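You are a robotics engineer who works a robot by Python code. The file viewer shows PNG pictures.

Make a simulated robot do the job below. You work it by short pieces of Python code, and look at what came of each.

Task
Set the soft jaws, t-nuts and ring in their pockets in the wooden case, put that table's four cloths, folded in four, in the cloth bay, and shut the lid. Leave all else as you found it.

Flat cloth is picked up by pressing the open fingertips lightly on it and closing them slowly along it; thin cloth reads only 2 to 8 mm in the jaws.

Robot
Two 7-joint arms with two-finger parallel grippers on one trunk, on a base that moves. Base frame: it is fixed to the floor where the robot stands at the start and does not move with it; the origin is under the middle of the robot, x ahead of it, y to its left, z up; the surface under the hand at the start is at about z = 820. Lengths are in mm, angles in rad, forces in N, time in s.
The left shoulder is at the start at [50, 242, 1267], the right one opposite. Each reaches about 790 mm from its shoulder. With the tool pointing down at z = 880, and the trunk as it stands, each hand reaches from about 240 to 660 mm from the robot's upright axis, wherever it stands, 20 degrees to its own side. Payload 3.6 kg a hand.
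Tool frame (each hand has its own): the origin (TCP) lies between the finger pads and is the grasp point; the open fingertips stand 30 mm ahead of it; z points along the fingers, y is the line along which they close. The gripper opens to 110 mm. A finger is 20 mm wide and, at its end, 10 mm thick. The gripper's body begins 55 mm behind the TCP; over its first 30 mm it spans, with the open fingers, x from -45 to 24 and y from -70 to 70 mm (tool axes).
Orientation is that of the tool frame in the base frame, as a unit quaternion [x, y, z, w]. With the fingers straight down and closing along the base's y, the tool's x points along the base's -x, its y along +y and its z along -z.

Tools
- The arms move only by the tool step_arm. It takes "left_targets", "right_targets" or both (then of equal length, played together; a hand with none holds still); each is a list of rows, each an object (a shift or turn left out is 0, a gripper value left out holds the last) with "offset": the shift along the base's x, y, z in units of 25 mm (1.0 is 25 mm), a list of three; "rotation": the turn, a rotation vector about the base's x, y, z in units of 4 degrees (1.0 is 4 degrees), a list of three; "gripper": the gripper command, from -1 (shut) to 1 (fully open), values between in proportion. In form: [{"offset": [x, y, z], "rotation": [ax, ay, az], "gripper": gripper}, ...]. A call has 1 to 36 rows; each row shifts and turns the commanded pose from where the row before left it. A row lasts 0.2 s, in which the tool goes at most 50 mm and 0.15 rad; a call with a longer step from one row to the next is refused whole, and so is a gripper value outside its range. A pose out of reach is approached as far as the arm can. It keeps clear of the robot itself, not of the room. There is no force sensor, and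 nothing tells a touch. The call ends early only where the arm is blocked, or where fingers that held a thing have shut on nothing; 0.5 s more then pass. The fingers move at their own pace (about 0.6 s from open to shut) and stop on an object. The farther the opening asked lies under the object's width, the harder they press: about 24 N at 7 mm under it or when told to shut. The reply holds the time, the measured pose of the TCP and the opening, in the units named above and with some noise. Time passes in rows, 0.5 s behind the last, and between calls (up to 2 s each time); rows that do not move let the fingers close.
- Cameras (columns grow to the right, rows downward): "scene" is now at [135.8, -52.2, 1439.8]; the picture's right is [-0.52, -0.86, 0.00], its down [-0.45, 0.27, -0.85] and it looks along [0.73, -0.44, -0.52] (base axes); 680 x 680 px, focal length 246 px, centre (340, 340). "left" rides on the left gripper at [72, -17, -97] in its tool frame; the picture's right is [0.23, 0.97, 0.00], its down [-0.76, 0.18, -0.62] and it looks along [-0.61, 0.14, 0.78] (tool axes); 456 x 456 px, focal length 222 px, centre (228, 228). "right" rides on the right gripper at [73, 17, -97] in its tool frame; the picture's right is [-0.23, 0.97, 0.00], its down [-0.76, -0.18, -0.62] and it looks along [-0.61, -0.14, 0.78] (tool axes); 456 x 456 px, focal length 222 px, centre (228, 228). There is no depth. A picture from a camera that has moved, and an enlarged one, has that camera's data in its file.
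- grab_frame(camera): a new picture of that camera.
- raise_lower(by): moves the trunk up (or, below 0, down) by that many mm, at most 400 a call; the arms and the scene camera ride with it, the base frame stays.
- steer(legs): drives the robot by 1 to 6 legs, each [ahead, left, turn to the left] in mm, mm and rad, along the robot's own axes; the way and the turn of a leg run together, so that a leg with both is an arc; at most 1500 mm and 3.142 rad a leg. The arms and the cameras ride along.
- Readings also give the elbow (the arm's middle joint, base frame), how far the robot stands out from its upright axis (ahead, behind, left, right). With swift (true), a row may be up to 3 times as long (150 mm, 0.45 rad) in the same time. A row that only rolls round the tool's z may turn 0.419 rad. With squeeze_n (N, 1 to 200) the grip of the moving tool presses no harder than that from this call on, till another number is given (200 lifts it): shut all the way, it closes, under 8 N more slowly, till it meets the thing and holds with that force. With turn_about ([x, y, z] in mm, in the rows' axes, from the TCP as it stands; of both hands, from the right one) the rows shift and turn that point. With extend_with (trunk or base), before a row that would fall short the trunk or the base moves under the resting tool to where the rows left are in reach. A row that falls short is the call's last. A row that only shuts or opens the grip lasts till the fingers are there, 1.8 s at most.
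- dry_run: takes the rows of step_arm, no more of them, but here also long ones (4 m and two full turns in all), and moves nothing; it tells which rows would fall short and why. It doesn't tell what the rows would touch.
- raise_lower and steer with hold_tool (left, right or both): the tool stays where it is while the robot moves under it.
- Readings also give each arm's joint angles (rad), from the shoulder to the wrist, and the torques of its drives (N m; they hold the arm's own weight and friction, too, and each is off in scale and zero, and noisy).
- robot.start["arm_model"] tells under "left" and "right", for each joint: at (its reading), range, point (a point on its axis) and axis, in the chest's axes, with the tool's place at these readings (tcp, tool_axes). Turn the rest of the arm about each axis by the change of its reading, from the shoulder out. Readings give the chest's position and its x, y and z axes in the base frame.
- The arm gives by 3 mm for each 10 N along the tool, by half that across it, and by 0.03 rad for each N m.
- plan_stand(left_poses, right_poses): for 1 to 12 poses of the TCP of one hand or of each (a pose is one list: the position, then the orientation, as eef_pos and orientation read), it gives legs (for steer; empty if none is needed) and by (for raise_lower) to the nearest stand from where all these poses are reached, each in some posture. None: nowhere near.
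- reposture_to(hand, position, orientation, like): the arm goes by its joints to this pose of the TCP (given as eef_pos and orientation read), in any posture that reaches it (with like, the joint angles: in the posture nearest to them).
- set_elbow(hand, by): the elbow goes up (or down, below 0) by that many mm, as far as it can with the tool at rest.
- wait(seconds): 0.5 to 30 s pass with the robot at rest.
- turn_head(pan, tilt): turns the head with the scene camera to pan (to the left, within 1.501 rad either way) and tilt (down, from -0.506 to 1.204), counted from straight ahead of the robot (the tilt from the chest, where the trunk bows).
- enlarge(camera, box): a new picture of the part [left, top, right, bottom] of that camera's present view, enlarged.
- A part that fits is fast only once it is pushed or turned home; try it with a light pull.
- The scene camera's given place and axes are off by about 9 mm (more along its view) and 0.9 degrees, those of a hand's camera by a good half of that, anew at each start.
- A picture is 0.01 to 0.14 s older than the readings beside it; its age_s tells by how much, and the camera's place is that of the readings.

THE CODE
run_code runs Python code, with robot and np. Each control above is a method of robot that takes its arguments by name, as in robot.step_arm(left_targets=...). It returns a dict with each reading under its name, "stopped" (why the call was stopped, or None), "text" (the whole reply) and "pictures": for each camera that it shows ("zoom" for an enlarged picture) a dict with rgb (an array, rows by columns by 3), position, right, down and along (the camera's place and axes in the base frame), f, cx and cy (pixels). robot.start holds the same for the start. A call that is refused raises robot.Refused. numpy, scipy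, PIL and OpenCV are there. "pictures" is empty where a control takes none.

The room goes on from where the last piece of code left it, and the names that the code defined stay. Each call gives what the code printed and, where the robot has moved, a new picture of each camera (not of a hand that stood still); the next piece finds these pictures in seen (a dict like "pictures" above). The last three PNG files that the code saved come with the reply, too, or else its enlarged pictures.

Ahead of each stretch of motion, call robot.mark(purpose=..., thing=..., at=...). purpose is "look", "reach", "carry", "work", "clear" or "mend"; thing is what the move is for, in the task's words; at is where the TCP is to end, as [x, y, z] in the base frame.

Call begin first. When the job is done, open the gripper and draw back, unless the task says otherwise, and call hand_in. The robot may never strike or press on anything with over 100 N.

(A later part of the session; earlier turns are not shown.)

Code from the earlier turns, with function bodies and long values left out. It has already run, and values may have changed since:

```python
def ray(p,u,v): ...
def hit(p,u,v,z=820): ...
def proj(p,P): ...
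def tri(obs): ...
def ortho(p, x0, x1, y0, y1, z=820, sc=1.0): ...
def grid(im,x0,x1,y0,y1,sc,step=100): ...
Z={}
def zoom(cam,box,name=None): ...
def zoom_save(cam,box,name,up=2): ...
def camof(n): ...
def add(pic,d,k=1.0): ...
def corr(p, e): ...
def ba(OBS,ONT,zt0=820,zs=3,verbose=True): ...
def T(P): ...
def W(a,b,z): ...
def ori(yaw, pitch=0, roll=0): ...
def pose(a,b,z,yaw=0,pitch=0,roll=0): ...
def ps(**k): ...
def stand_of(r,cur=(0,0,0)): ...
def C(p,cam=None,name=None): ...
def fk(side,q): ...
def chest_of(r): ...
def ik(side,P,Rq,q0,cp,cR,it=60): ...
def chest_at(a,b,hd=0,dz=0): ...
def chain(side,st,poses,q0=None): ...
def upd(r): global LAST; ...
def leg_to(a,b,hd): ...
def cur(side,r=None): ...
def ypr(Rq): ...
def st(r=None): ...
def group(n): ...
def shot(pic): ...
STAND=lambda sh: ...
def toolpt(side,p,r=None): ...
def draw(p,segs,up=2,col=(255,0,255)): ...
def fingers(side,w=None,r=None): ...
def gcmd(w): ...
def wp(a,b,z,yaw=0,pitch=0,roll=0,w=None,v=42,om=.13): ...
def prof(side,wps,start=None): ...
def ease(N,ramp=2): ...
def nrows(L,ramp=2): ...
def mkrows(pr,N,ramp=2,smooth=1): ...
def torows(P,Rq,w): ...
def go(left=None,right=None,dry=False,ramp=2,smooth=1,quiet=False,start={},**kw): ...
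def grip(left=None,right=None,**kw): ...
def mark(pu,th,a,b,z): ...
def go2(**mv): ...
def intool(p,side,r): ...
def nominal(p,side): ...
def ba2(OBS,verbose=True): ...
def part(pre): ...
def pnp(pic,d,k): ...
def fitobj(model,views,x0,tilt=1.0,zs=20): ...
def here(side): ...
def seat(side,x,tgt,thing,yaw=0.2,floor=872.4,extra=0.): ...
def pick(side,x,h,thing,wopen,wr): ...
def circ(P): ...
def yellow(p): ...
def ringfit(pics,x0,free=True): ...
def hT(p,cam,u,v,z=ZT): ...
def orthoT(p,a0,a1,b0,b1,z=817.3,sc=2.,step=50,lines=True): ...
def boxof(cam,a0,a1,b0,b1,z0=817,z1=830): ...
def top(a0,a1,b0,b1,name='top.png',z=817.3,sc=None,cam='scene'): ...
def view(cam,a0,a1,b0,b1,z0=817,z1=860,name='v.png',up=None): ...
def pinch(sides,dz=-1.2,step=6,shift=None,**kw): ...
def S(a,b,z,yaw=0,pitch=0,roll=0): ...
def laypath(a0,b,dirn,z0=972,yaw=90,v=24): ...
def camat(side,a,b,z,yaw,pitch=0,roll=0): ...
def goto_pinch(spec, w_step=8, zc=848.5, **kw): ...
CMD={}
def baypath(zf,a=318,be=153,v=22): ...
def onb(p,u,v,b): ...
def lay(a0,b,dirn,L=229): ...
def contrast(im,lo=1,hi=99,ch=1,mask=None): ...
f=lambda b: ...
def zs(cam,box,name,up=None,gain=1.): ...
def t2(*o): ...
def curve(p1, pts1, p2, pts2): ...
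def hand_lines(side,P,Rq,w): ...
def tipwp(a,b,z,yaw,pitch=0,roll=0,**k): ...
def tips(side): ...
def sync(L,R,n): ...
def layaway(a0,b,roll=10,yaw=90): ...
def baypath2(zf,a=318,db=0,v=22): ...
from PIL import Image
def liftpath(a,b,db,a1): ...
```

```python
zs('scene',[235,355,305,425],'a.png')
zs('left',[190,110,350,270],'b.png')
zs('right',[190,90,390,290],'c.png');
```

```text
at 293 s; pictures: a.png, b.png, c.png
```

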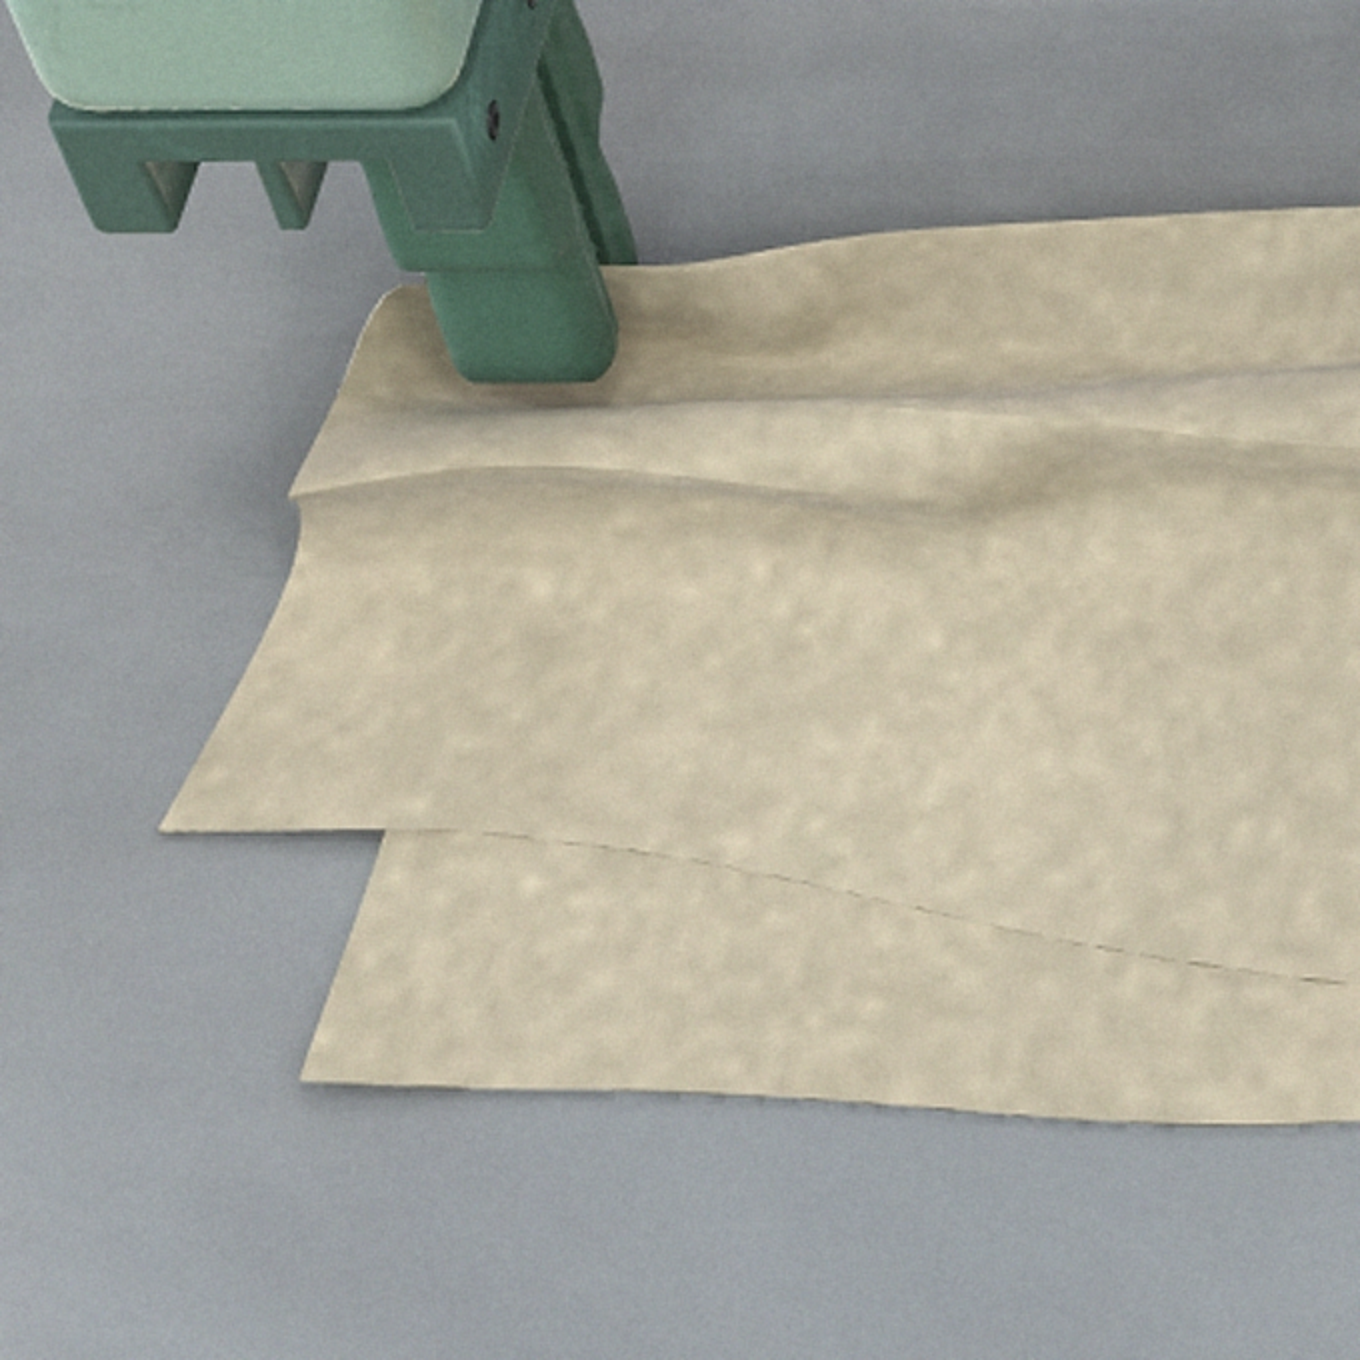

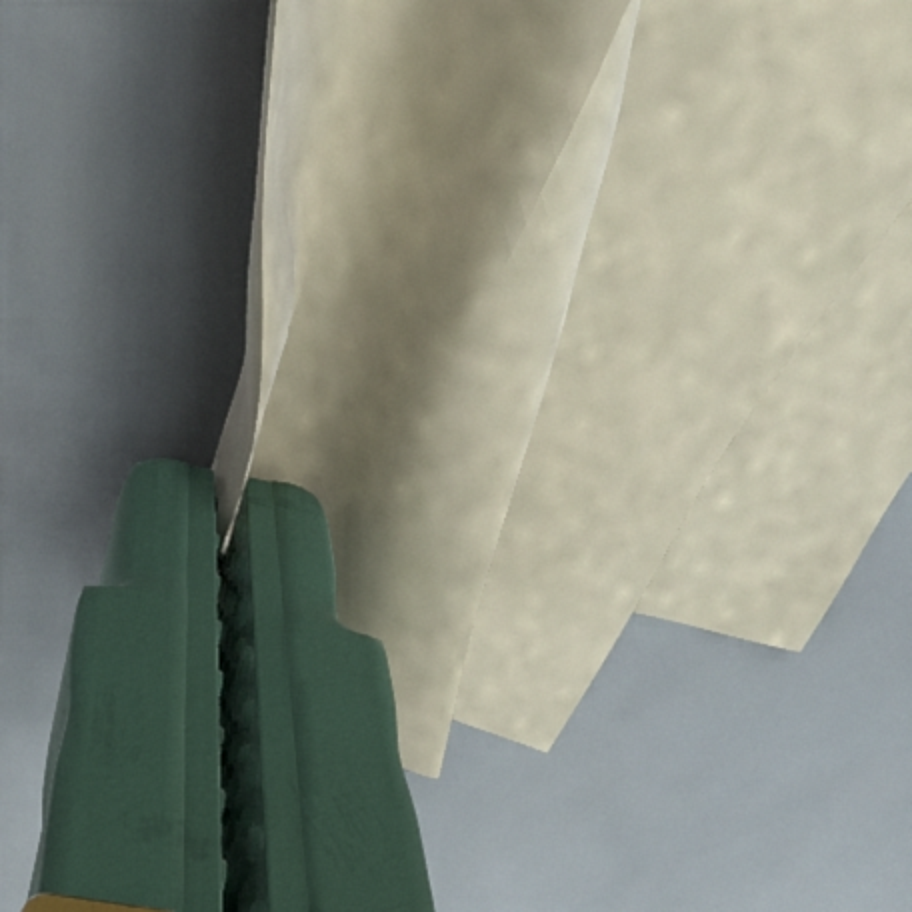

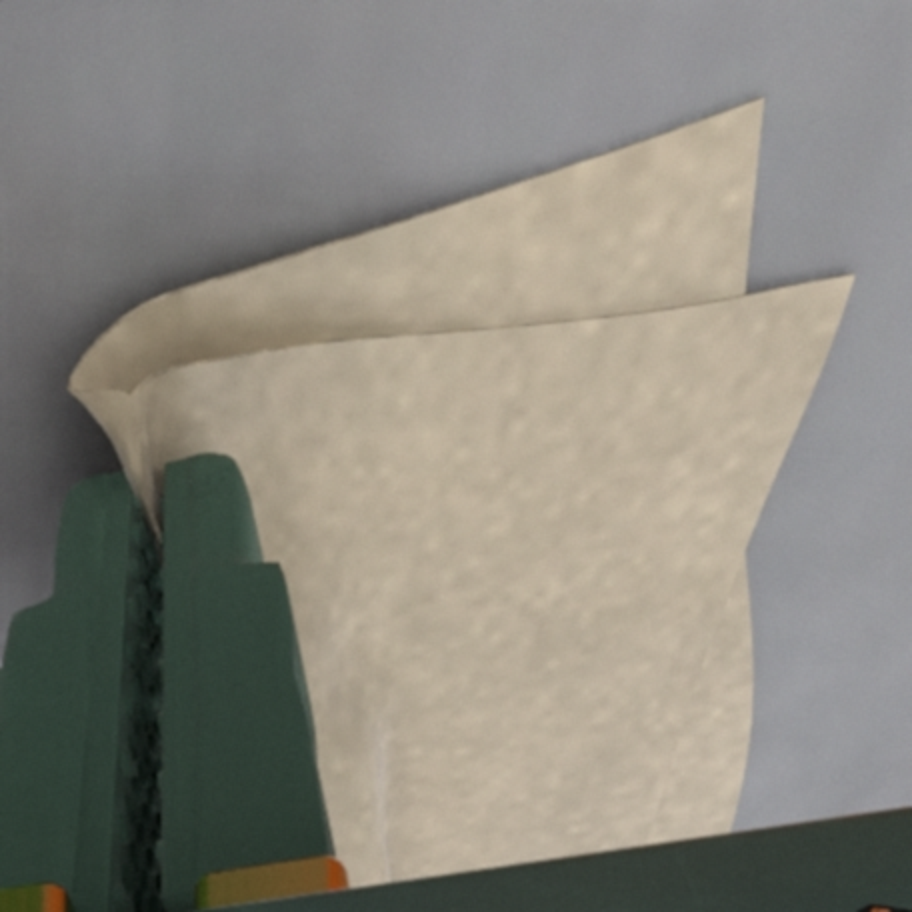

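```python
pa=zs('scene',[235,355,305,425],'a.png');pb=zs('left',[190,110,350,270],'b.png')
print('ridge end',t2((pa,290,494),(pb,438,778)))
print('top corner',t2((pa,159,831),(pb,548,752)))
print('bot corner',t2((pa,302,1080),(pb,801,651)))
zs('scene',[243,362,283,402],'a.png',gain=1.1)
zs('left',[170,0,380,210],'b.png',gain=1.1)
zs('scene',[275,355,365,420],'c.png',gain=1.1);
```

```text
ridge end (array([ 301.3, 1158. ,  846.2]), array([0.3, 0.3]))
top corner (array([ 266.2, 1175.5,  819.8]), array([0.4, 0.4]))
bot corner (array([ 232.2, 1149.8,  821.2]), array([0.5, 0.5]))
at 293 s; pictures: a.png, b.png, c.png
```

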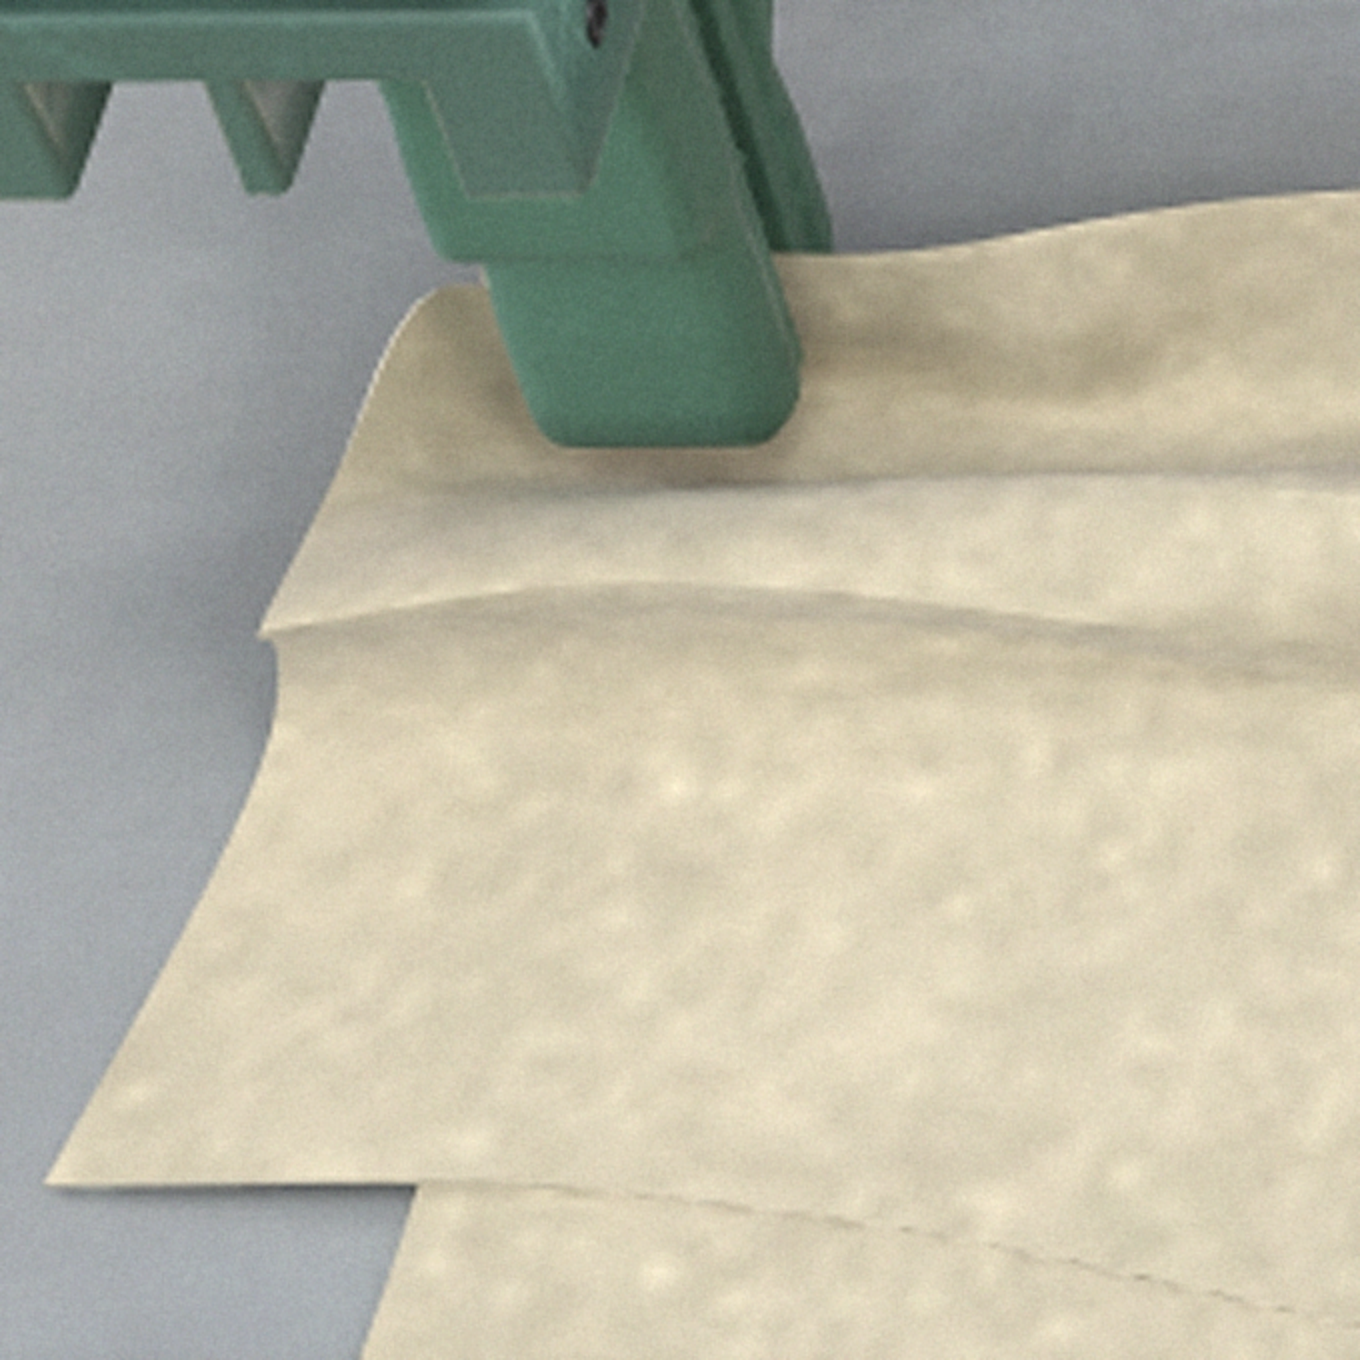

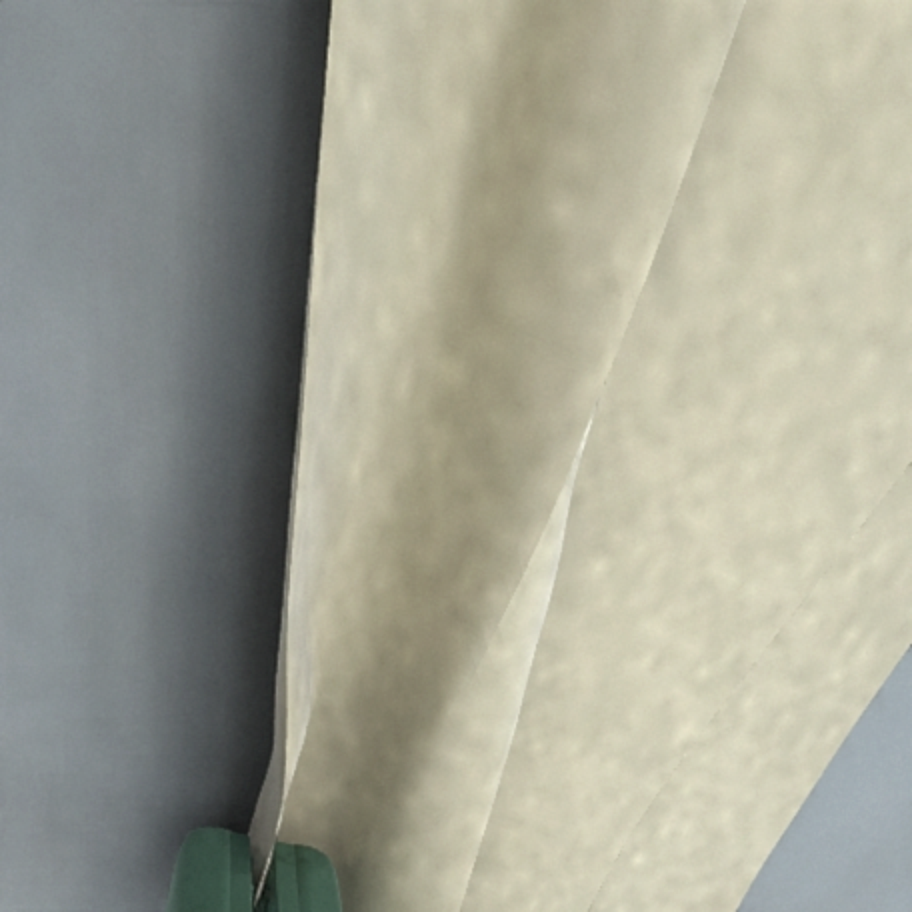

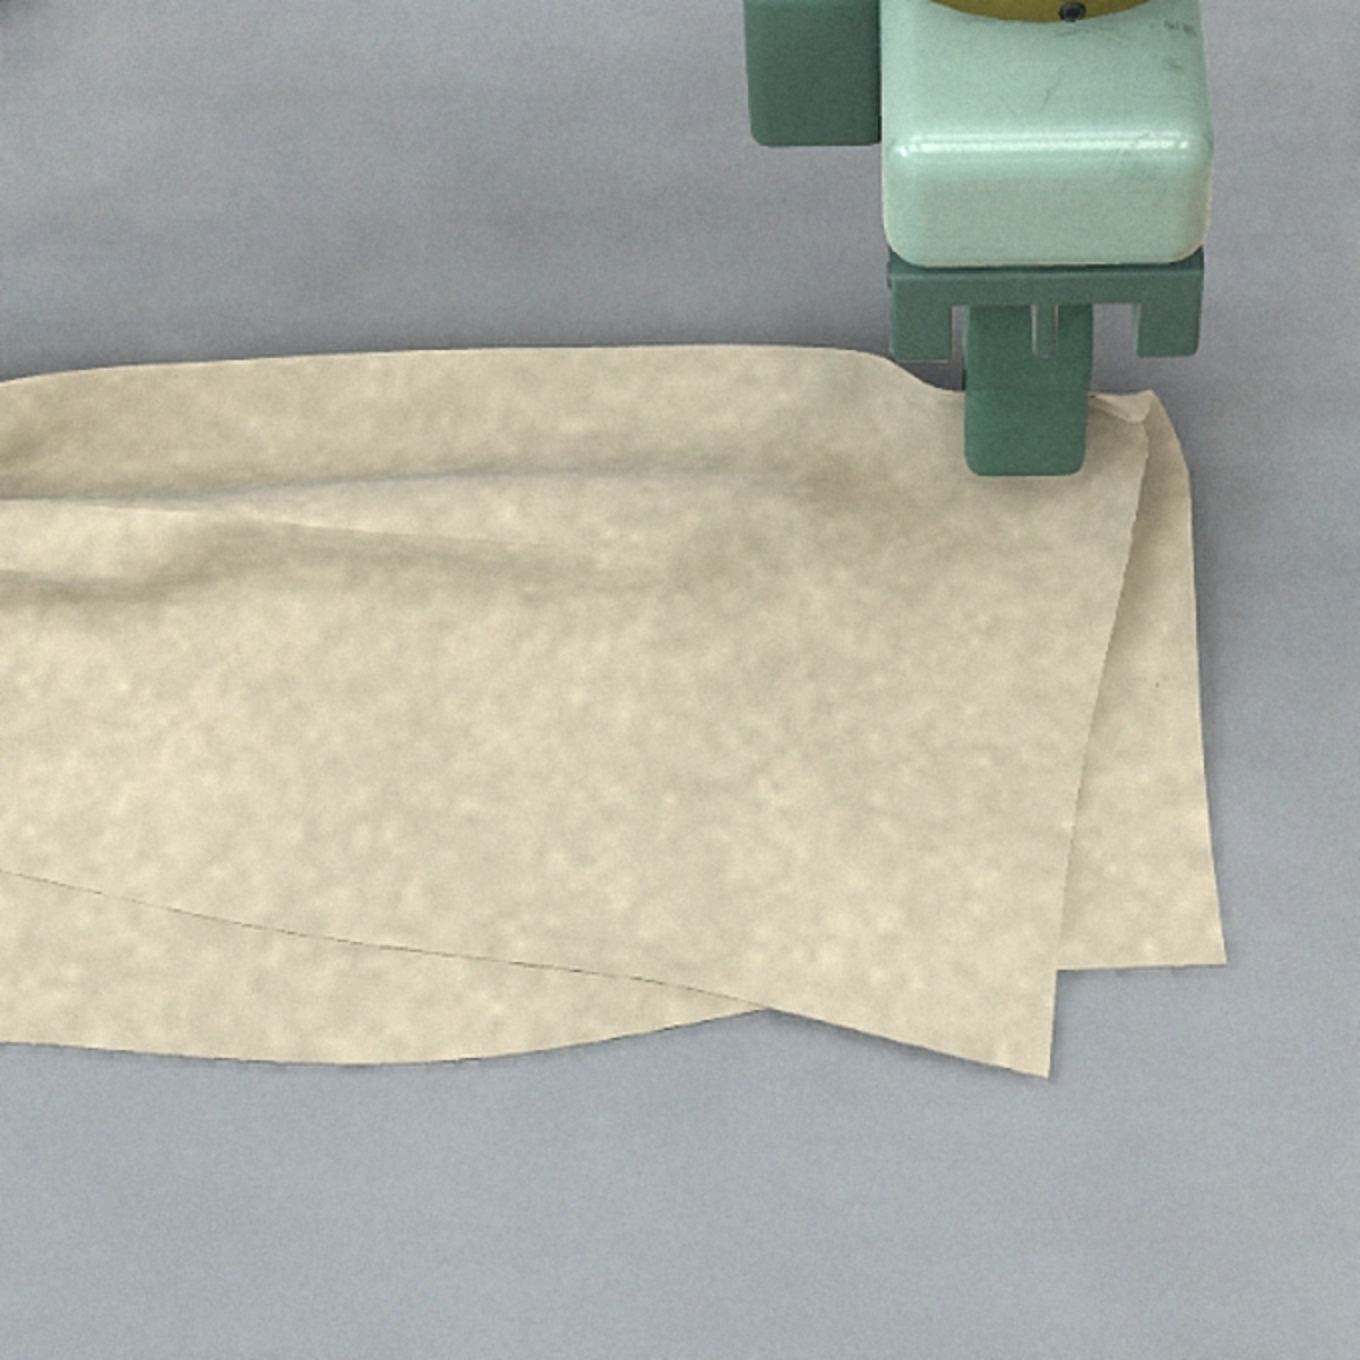

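```python
import glob,os
fs=sorted(glob.glob('pics/*'),key=os.path.getmtime);print(fs[-30:])
```

```text
['pics/300_scene.json', 'pics/365_scene.png', 'pics/012_right.json', 'pics/272_scene.png', 'pics/133_right.png', 'pics/387_zoom.png', 'pics/397_scene.json', 'pics/386_zoom.png', 'pics/146_zoom.png', 'pics/005_zoom.json', 'pics/264_zoom.json', 'pics/015_zoom.png', 'pics/178_zoom.png', 'pics/320_zoom.json', 'pics/348_right.json', 'pics/398_scene.png', 'pics/397_left.png', 'pics/001_scene.json', 'pics/246_left.png', 'pics/277_left.json', 'pics/404_zoom.json', 'pics/377_scene.png', 'pics/000_right.json', 'pics/125_zoom.json', 'pics/201_right.json', 'pics/120_left.json', 'pics/012_scene.json', 'pics/363_scene.json', 'pics/344_right.json', 'pics/238_right.png']
at 293 s; pictures: none, as the robot has not moved
```

```python
fs=sorted(glob.glob('pics/*.png'));print(fs[-32:])
```

```text
['pics/397_scene.png', 'pics/398_scene.png', 'pics/399_zoom.png', 'pics/403_scene.png', 'pics/404_zoom.png', 'pics/405_left.png', 'pics/405_right.png', 'pics/405_scene.png', 'pics/406_zoom.png', 'pics/408_scene.png', 'pics/409_zoom.png', 'pics/410_left.png', 'pics/410_right.png', 'pics/410_scene.png', 'pics/413_scene.png', 'pics/414_zoom.png', 'pics/415_left.png', 'pics/415_right.png', 'pics/415_scene.png', 'pics/418_scene.png', 'pics/419_zoom.png', 'pics/420_left.png', 'pics/420_right.png', 'pics/420_scene.png', 'pics/421_zoom.png', 'pics/422_zoom.png', 'pics/423_zoom.png', 'pics/424_zoom.png', 'pics/425_zoom.png', 'pics/426_zoom.png', 'pics/427_zoom.png', 'pics/428_zoom.png']
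at 293 s; pictures: none, as the robot has not moved
```

```python
a=Image.open('pics/414_zoom.png').crop((80,270,580,450)).resize((1500,540),Image.BICUBIC);a.save('a.png')
b=Image.new('RGB',(1500,750));b.paste(Image.open('pics/415_left.png').crop((130,0,380,250)).resize((750,750),Image.BICUBIC),(0,0));b.paste(Image.open('pics/415_right.png').crop((150,110,330,290)).resize((750,750),Image.BICUBIC),(750,0));b.save('b.png')
```

```text
at 293 s; pictures: a.png, b.png
```

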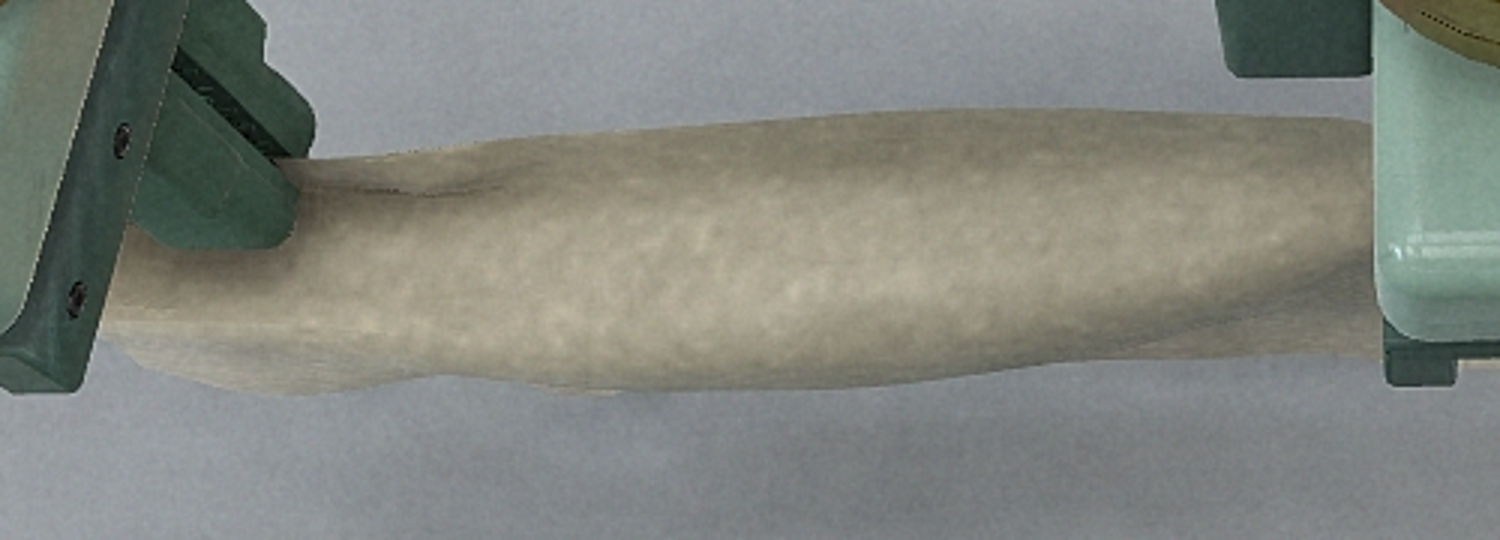

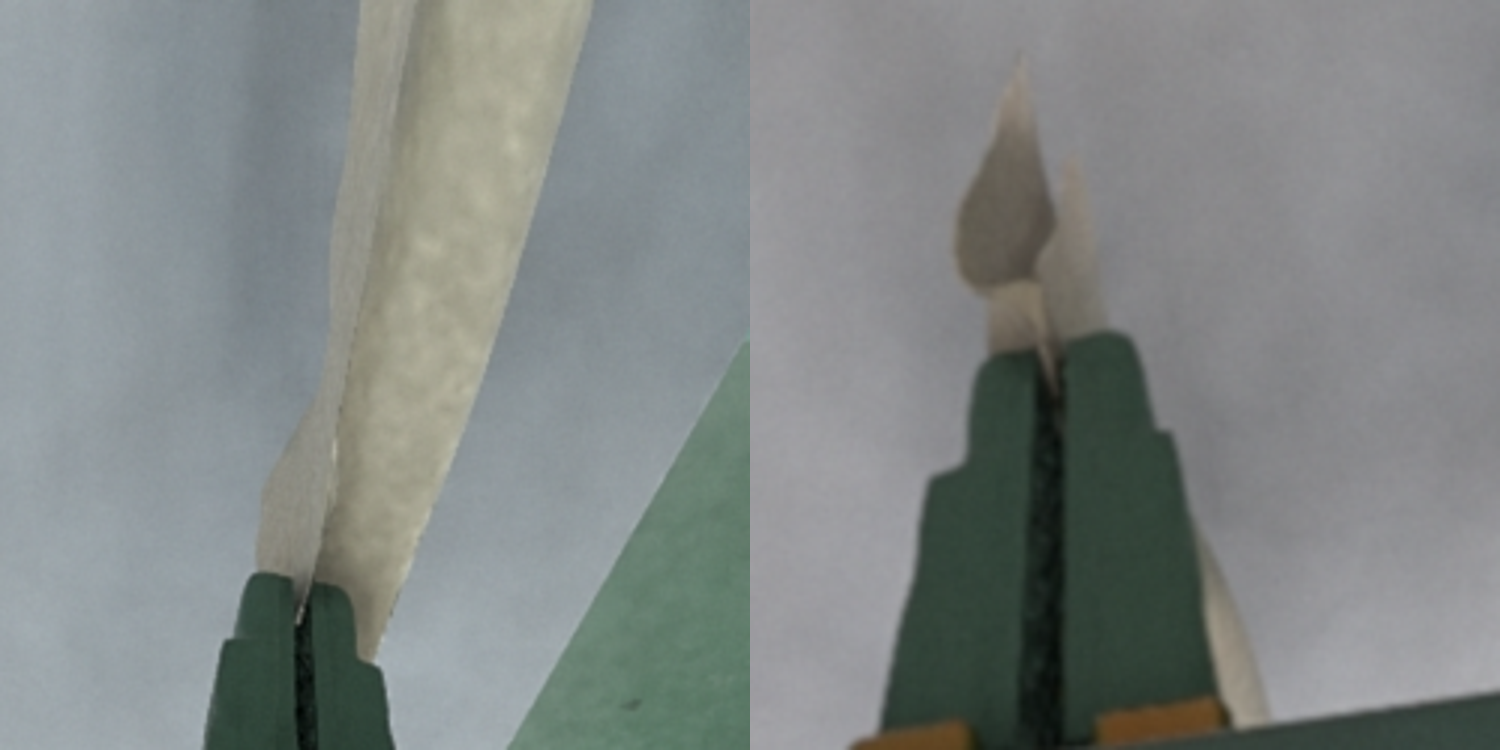

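```python
mark('mend','cream cloth',325,920,1000)
def lp(b): return [wp(338,b,900,90,0,6,v=24),wp(330,b,955,90,0,0,v=28),wp(325,b,1000,90,v=28)]
r=go2(right=lp(920),left=lp(1134))
ph=view('scene',300,350,880,1180,830,990,'a.png',up=2)
```

```text
7 rows
t 295.2 stopped None | base [-128.8  934.1] -0.0 chest z 1266.1
  left [ 326.2 1134.1  999.6] ypr [90.1  0.1  0.5] w 2.2 q [1.68, 0.74, -1.85, 1.83, -2.08, 1.58, -0.95] elb [ 173.1 1368.1 1264. ] tq [18.3, -0.1, 8.3, 0.6, 0.1, -0.0, -0.3]
  right [ 325.6  920.2 1000.2] ypr [89.9  0.3 -0. ] w 3.0 q [1.43, 0.24, -1.51, 1.57, 1.96, -1.91, 0.37] elb [ 225.9  646.8 1195.2] tq [15.7, -0.9, 7.7, 1.5, 0.0, -0.1, 0.0]
at 296 s; pictures: scene, right, left, a.png
```

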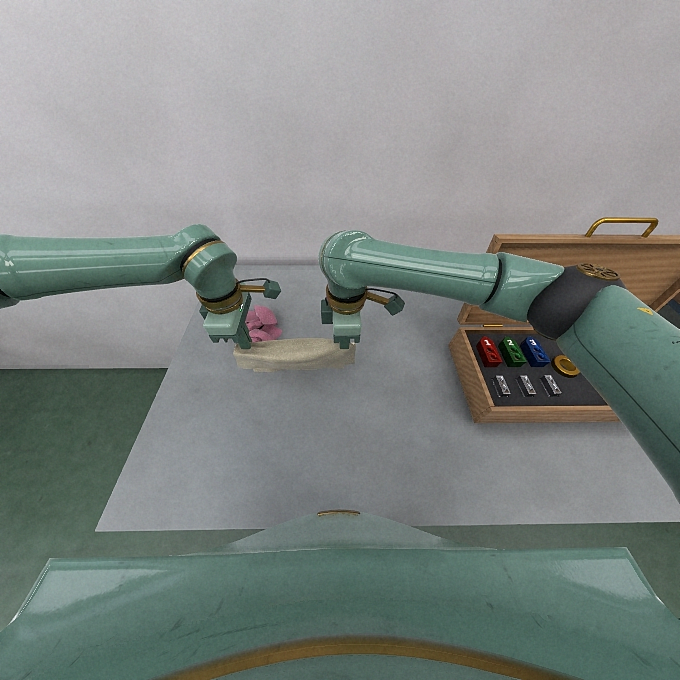

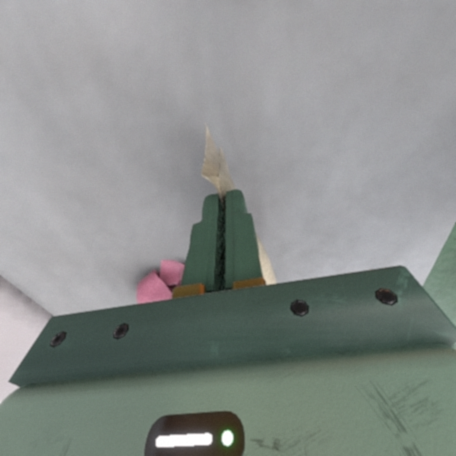

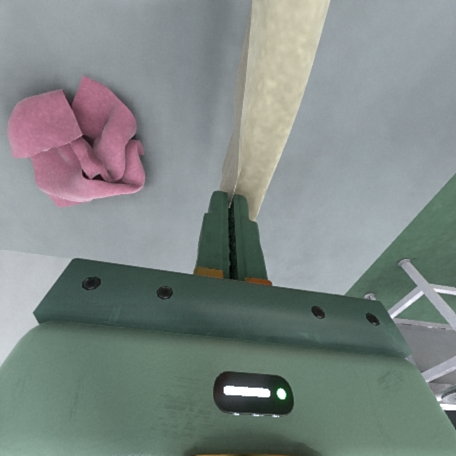

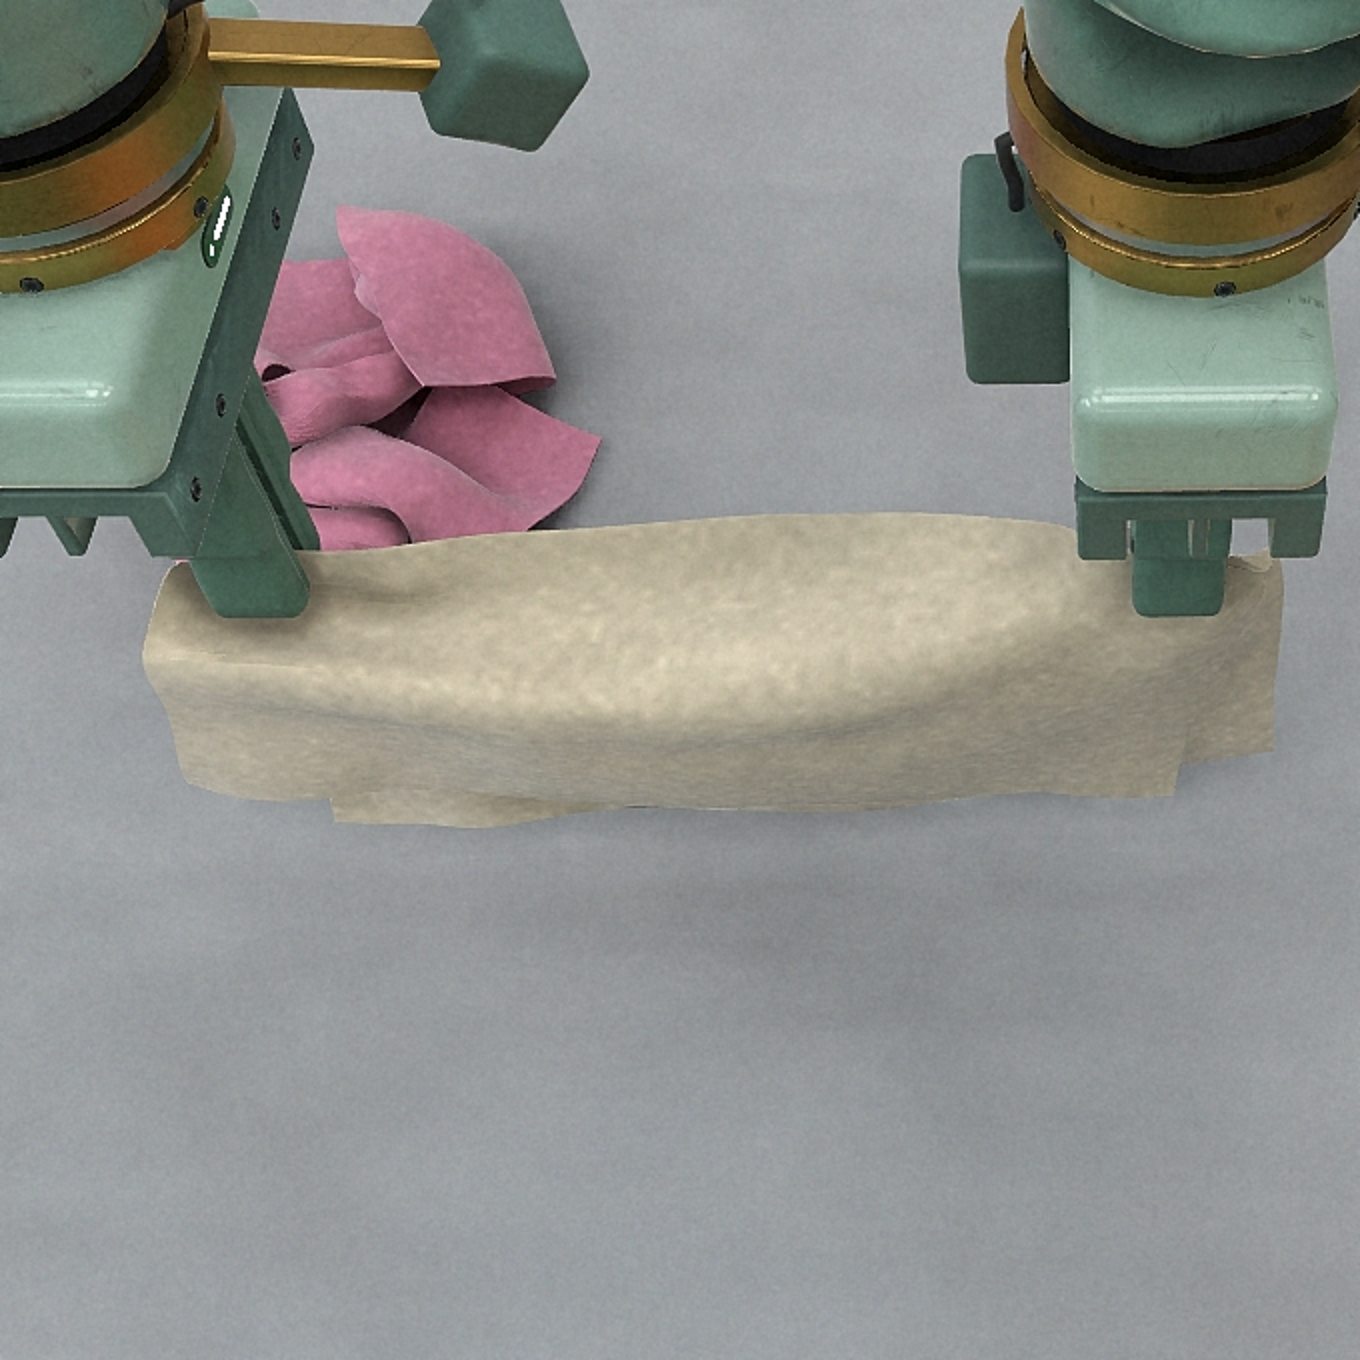

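```python
Z['pink10']=zs('left',[0,55,165,220],'c.png')
mark('mend','cream cloth',342,920,861)
r=go2(right=[wp(170,920,995,90,v=36)],left=[wp(170,1134,995,90,v=36)])
r=go2(right=layaway(168,920),left=layaway(168,1134))
top(170,400,860,1200,'a.png')
```

```text
6 rows
t 298.1 stopped None | base [-128.8  934.1] -0.0 chest z 1266.2
  left [ 169.6 1134.   995.9] ypr [90.1 -0.   0.2] w 2.2 q [1.68, 0.94, -1.93, 2.44, -2.31, 1.6, -0.51] elb [ 132.1 1411.3 1258.8] tq [12.5, 0.0, 6.3, 2.3, 0.1, -0.0, -0.3]
  right [169.8 919.9 994.6] ypr [90.1 -0.1 -0.1] w 3.0 q [1.45, 0.27, -1.67, 2.13, 1.92, -1.88, 0.9] elb [ 224.7  636.5 1199.2] tq [12.0, -1.3, 7.3, 1.0, 0.1, -0.0, -0.0]
14 rows
t 302.0 stopped None | base [-128.8  934.1] -0.0 chest z 1266.2
  left [ 345.9 1133.9  860.7] ypr [90.   0.1  9.5] w 2.2 q [1.41, 0.54, -1.9, 1.36, -1.97, 1.41, -1.14] elb [ 195.7 1312.3 1187. ] tq [20.3, 1.3, 6.6, 1.7, 0.1, -0.0, -0.2]
  right [345.7 920.  860.9] ypr [89.9 -0.1 10.1] w 3.0 q [1.18, 0.06, -1.5, 1.02, 1.82, -1.76, -0.07] elb [ 202.3  702.9 1121. ] tq [15.6, -2.2, 5.8, 2.5, 0.0, 0.1, 0.0]
at 302 s; pictures: scene, right, left, c.png, a.png
```

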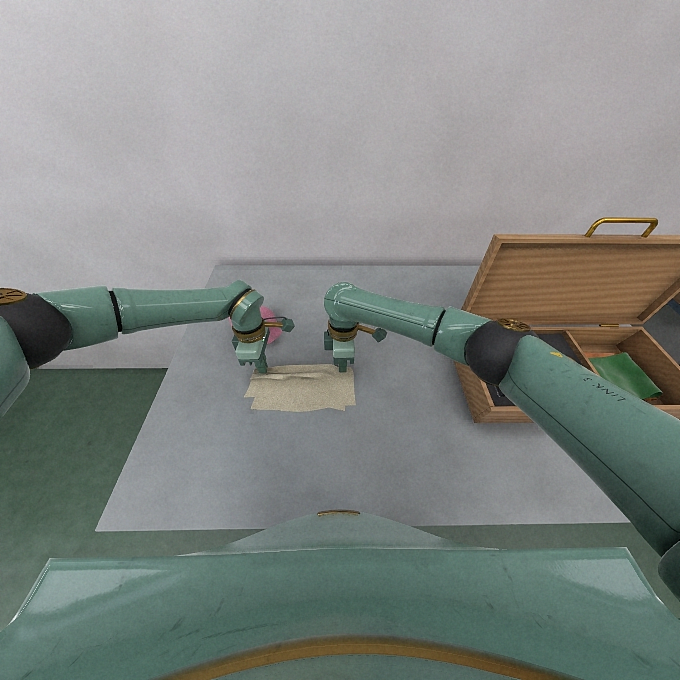

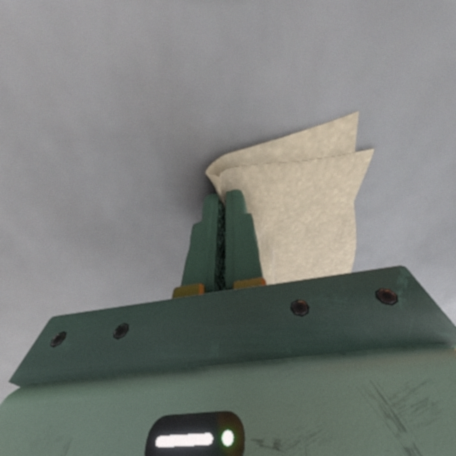

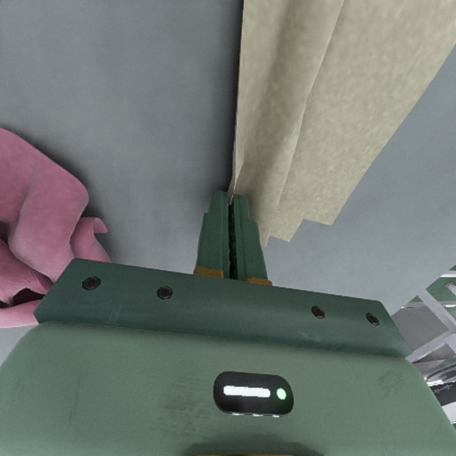

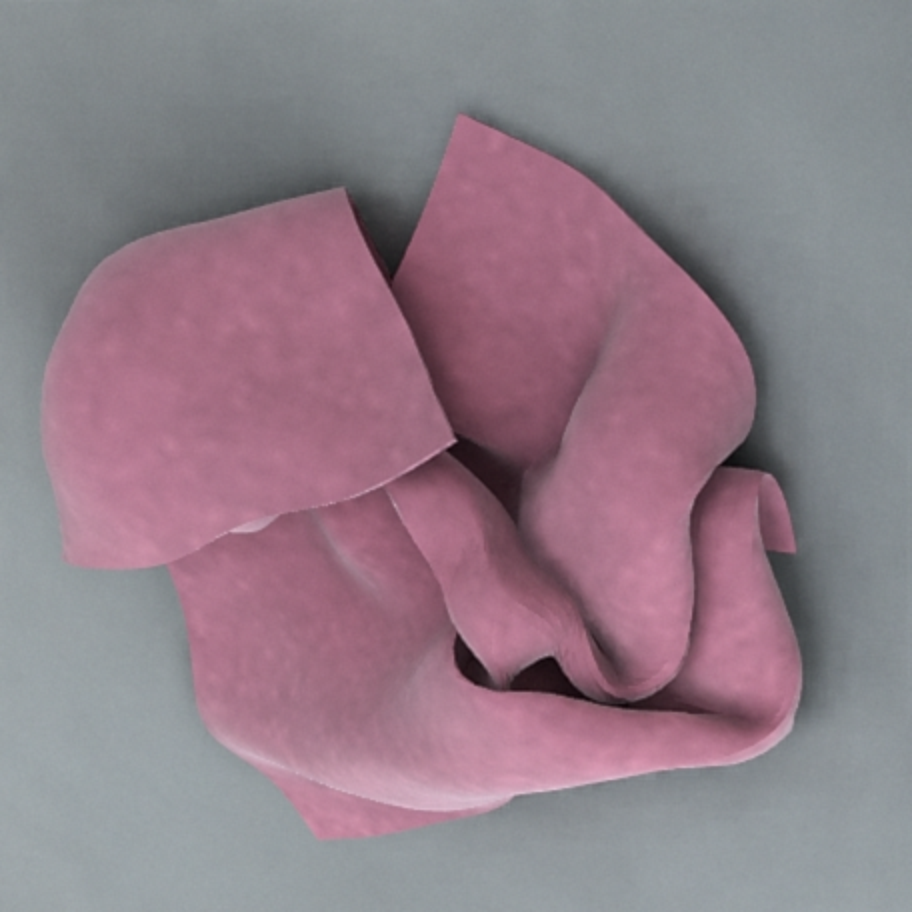

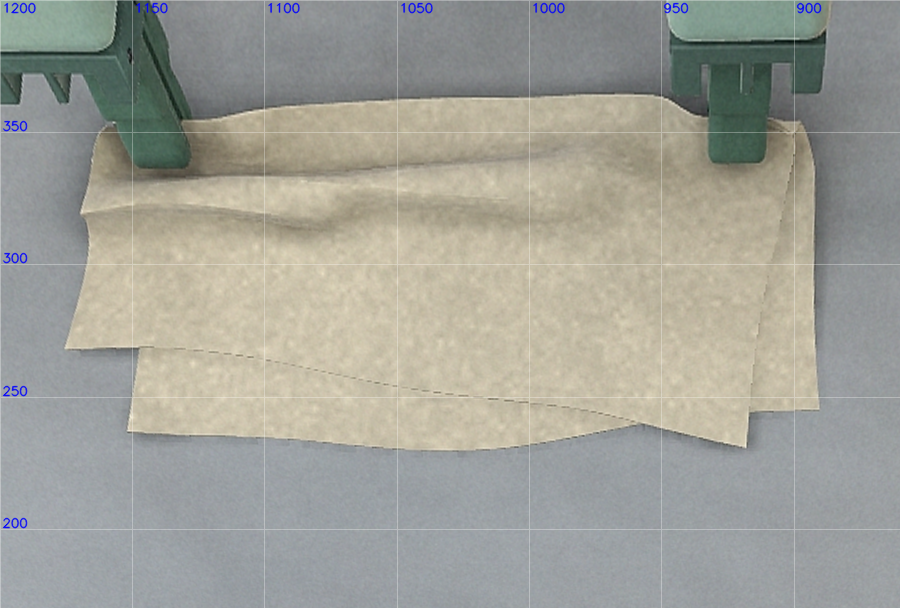

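```python
mark('mend','cream cloth',308,1151,872)
grip(left=24)
r=go2(left=[wp(346,1134,882,90,0,5,w=26,v=18),wp(325,1145,886,82,0,0,w=36,v=20),wp(308,1151,876,77,w=40,v=16)])
top(200,380,1020,1200,'a.png')
zs('left',[130,60,370,300],'b.png');
```

```text
grip 24.2 3.0 None
6 rows
t 308.8 stopped None | base [-128.8  934.1] -0.0 chest z 1266.2
  left [ 308.2 1151.3  875.9] ypr [77.2 -0.1  0.3] w 40.5 q [1.46, 0.72, -1.96, 1.73, -2.18, 1.29, -1.06] elb [ 169.8 1363.3 1206. ] tq [17.3, 0.9, 7.6, 2.0, 0.2, -0.0, -0.3]
  right [345.8 920.1 860.9] ypr [89.9 -0.1 10.1] w 3.0 q [1.18, 0.06, -1.5, 1.02, 1.82, -1.76, -0.06] elb [ 202.3  702.9 1121. ] tq [15.8, -2.4, 5.6, 2.1, 0.1, -0.0, 0.0]
at 309 s; pictures: scene, left, a.png, b.png
```

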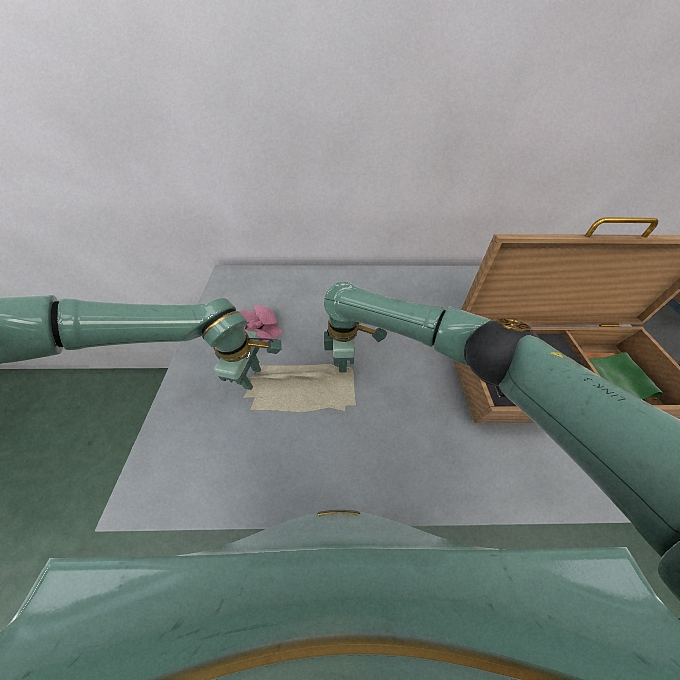

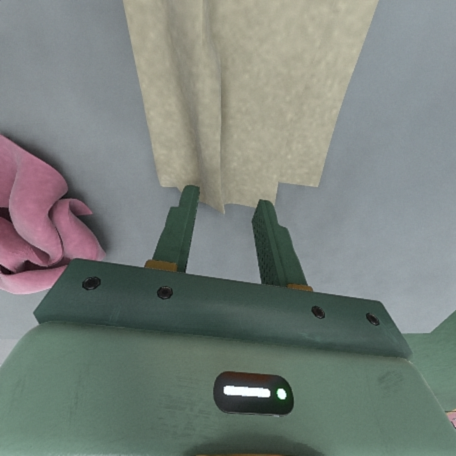

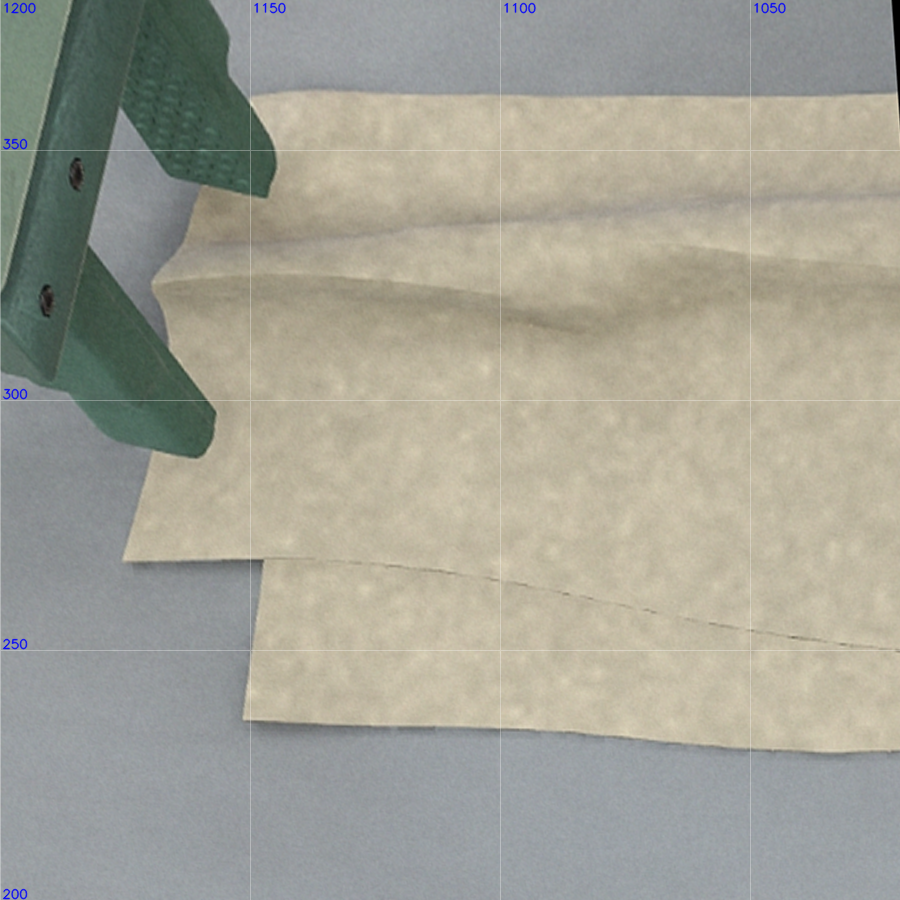

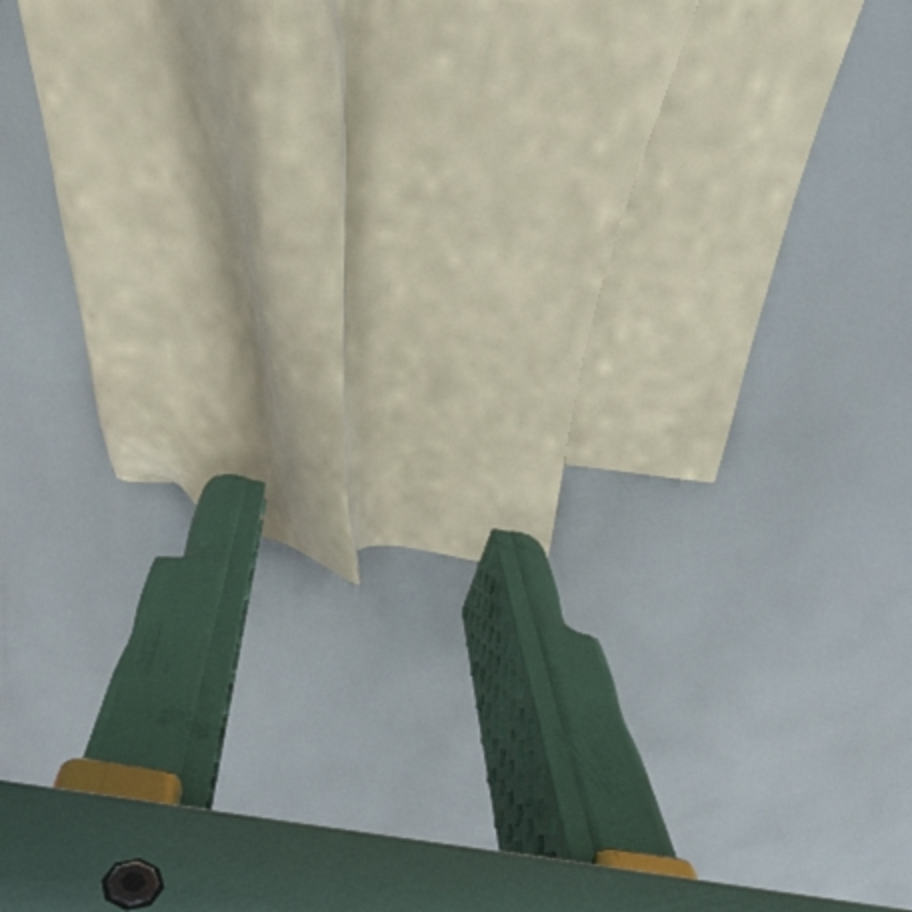

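```python
mark('mend','cream cloth',294,1138,847.5)
r=go2(left=[wp(312,1144.5,862,74,w=45,v=14),wp(312,1144.5,847.5,74,w=45,v=8)],ramp=1,quiet=True)
r=go2(left=[wp(304,1140.5,847.5,82,w=64,v=2.4),wp(294,1137.5,847.5,89.5,w=86,v=2.4)],ramp=1,start=dict(left=S(312,1144.5,847.5,74)))
top(170,400,860,1200,'a.png')
zs('left',[100,30,400,330],'b.png');
```

```text
9 rows
t 312.6 stopped None | base [-128.8  934.1] -0.0 chest z 1266.1
  left [ 295.8 1136.4  852.1] ypr [89.2 -0.1 -0.1] w 84.2 q [1.38, 0.7, -1.93, 1.73, -2.26, 1.28, -0.78] elb [ 168.7 1355.3 1183.9] tq [11.2, 1.6, 3.3, 2.7, 0.2, 0.0, -0.2]
  right [345.6 920.  861.3] ypr [89.9 -0.1 10.1] w 3.2 q [1.18, 0.06, -1.5, 1.02, 1.82, -1.76, -0.06] elb [ 202.3  702.9 1121. ] tq [15.5, -2.2, 5.6, 1.9, 0.1, -0.1, -0.0]
at 313 s; pictures: scene, left, a.png, b.png
```

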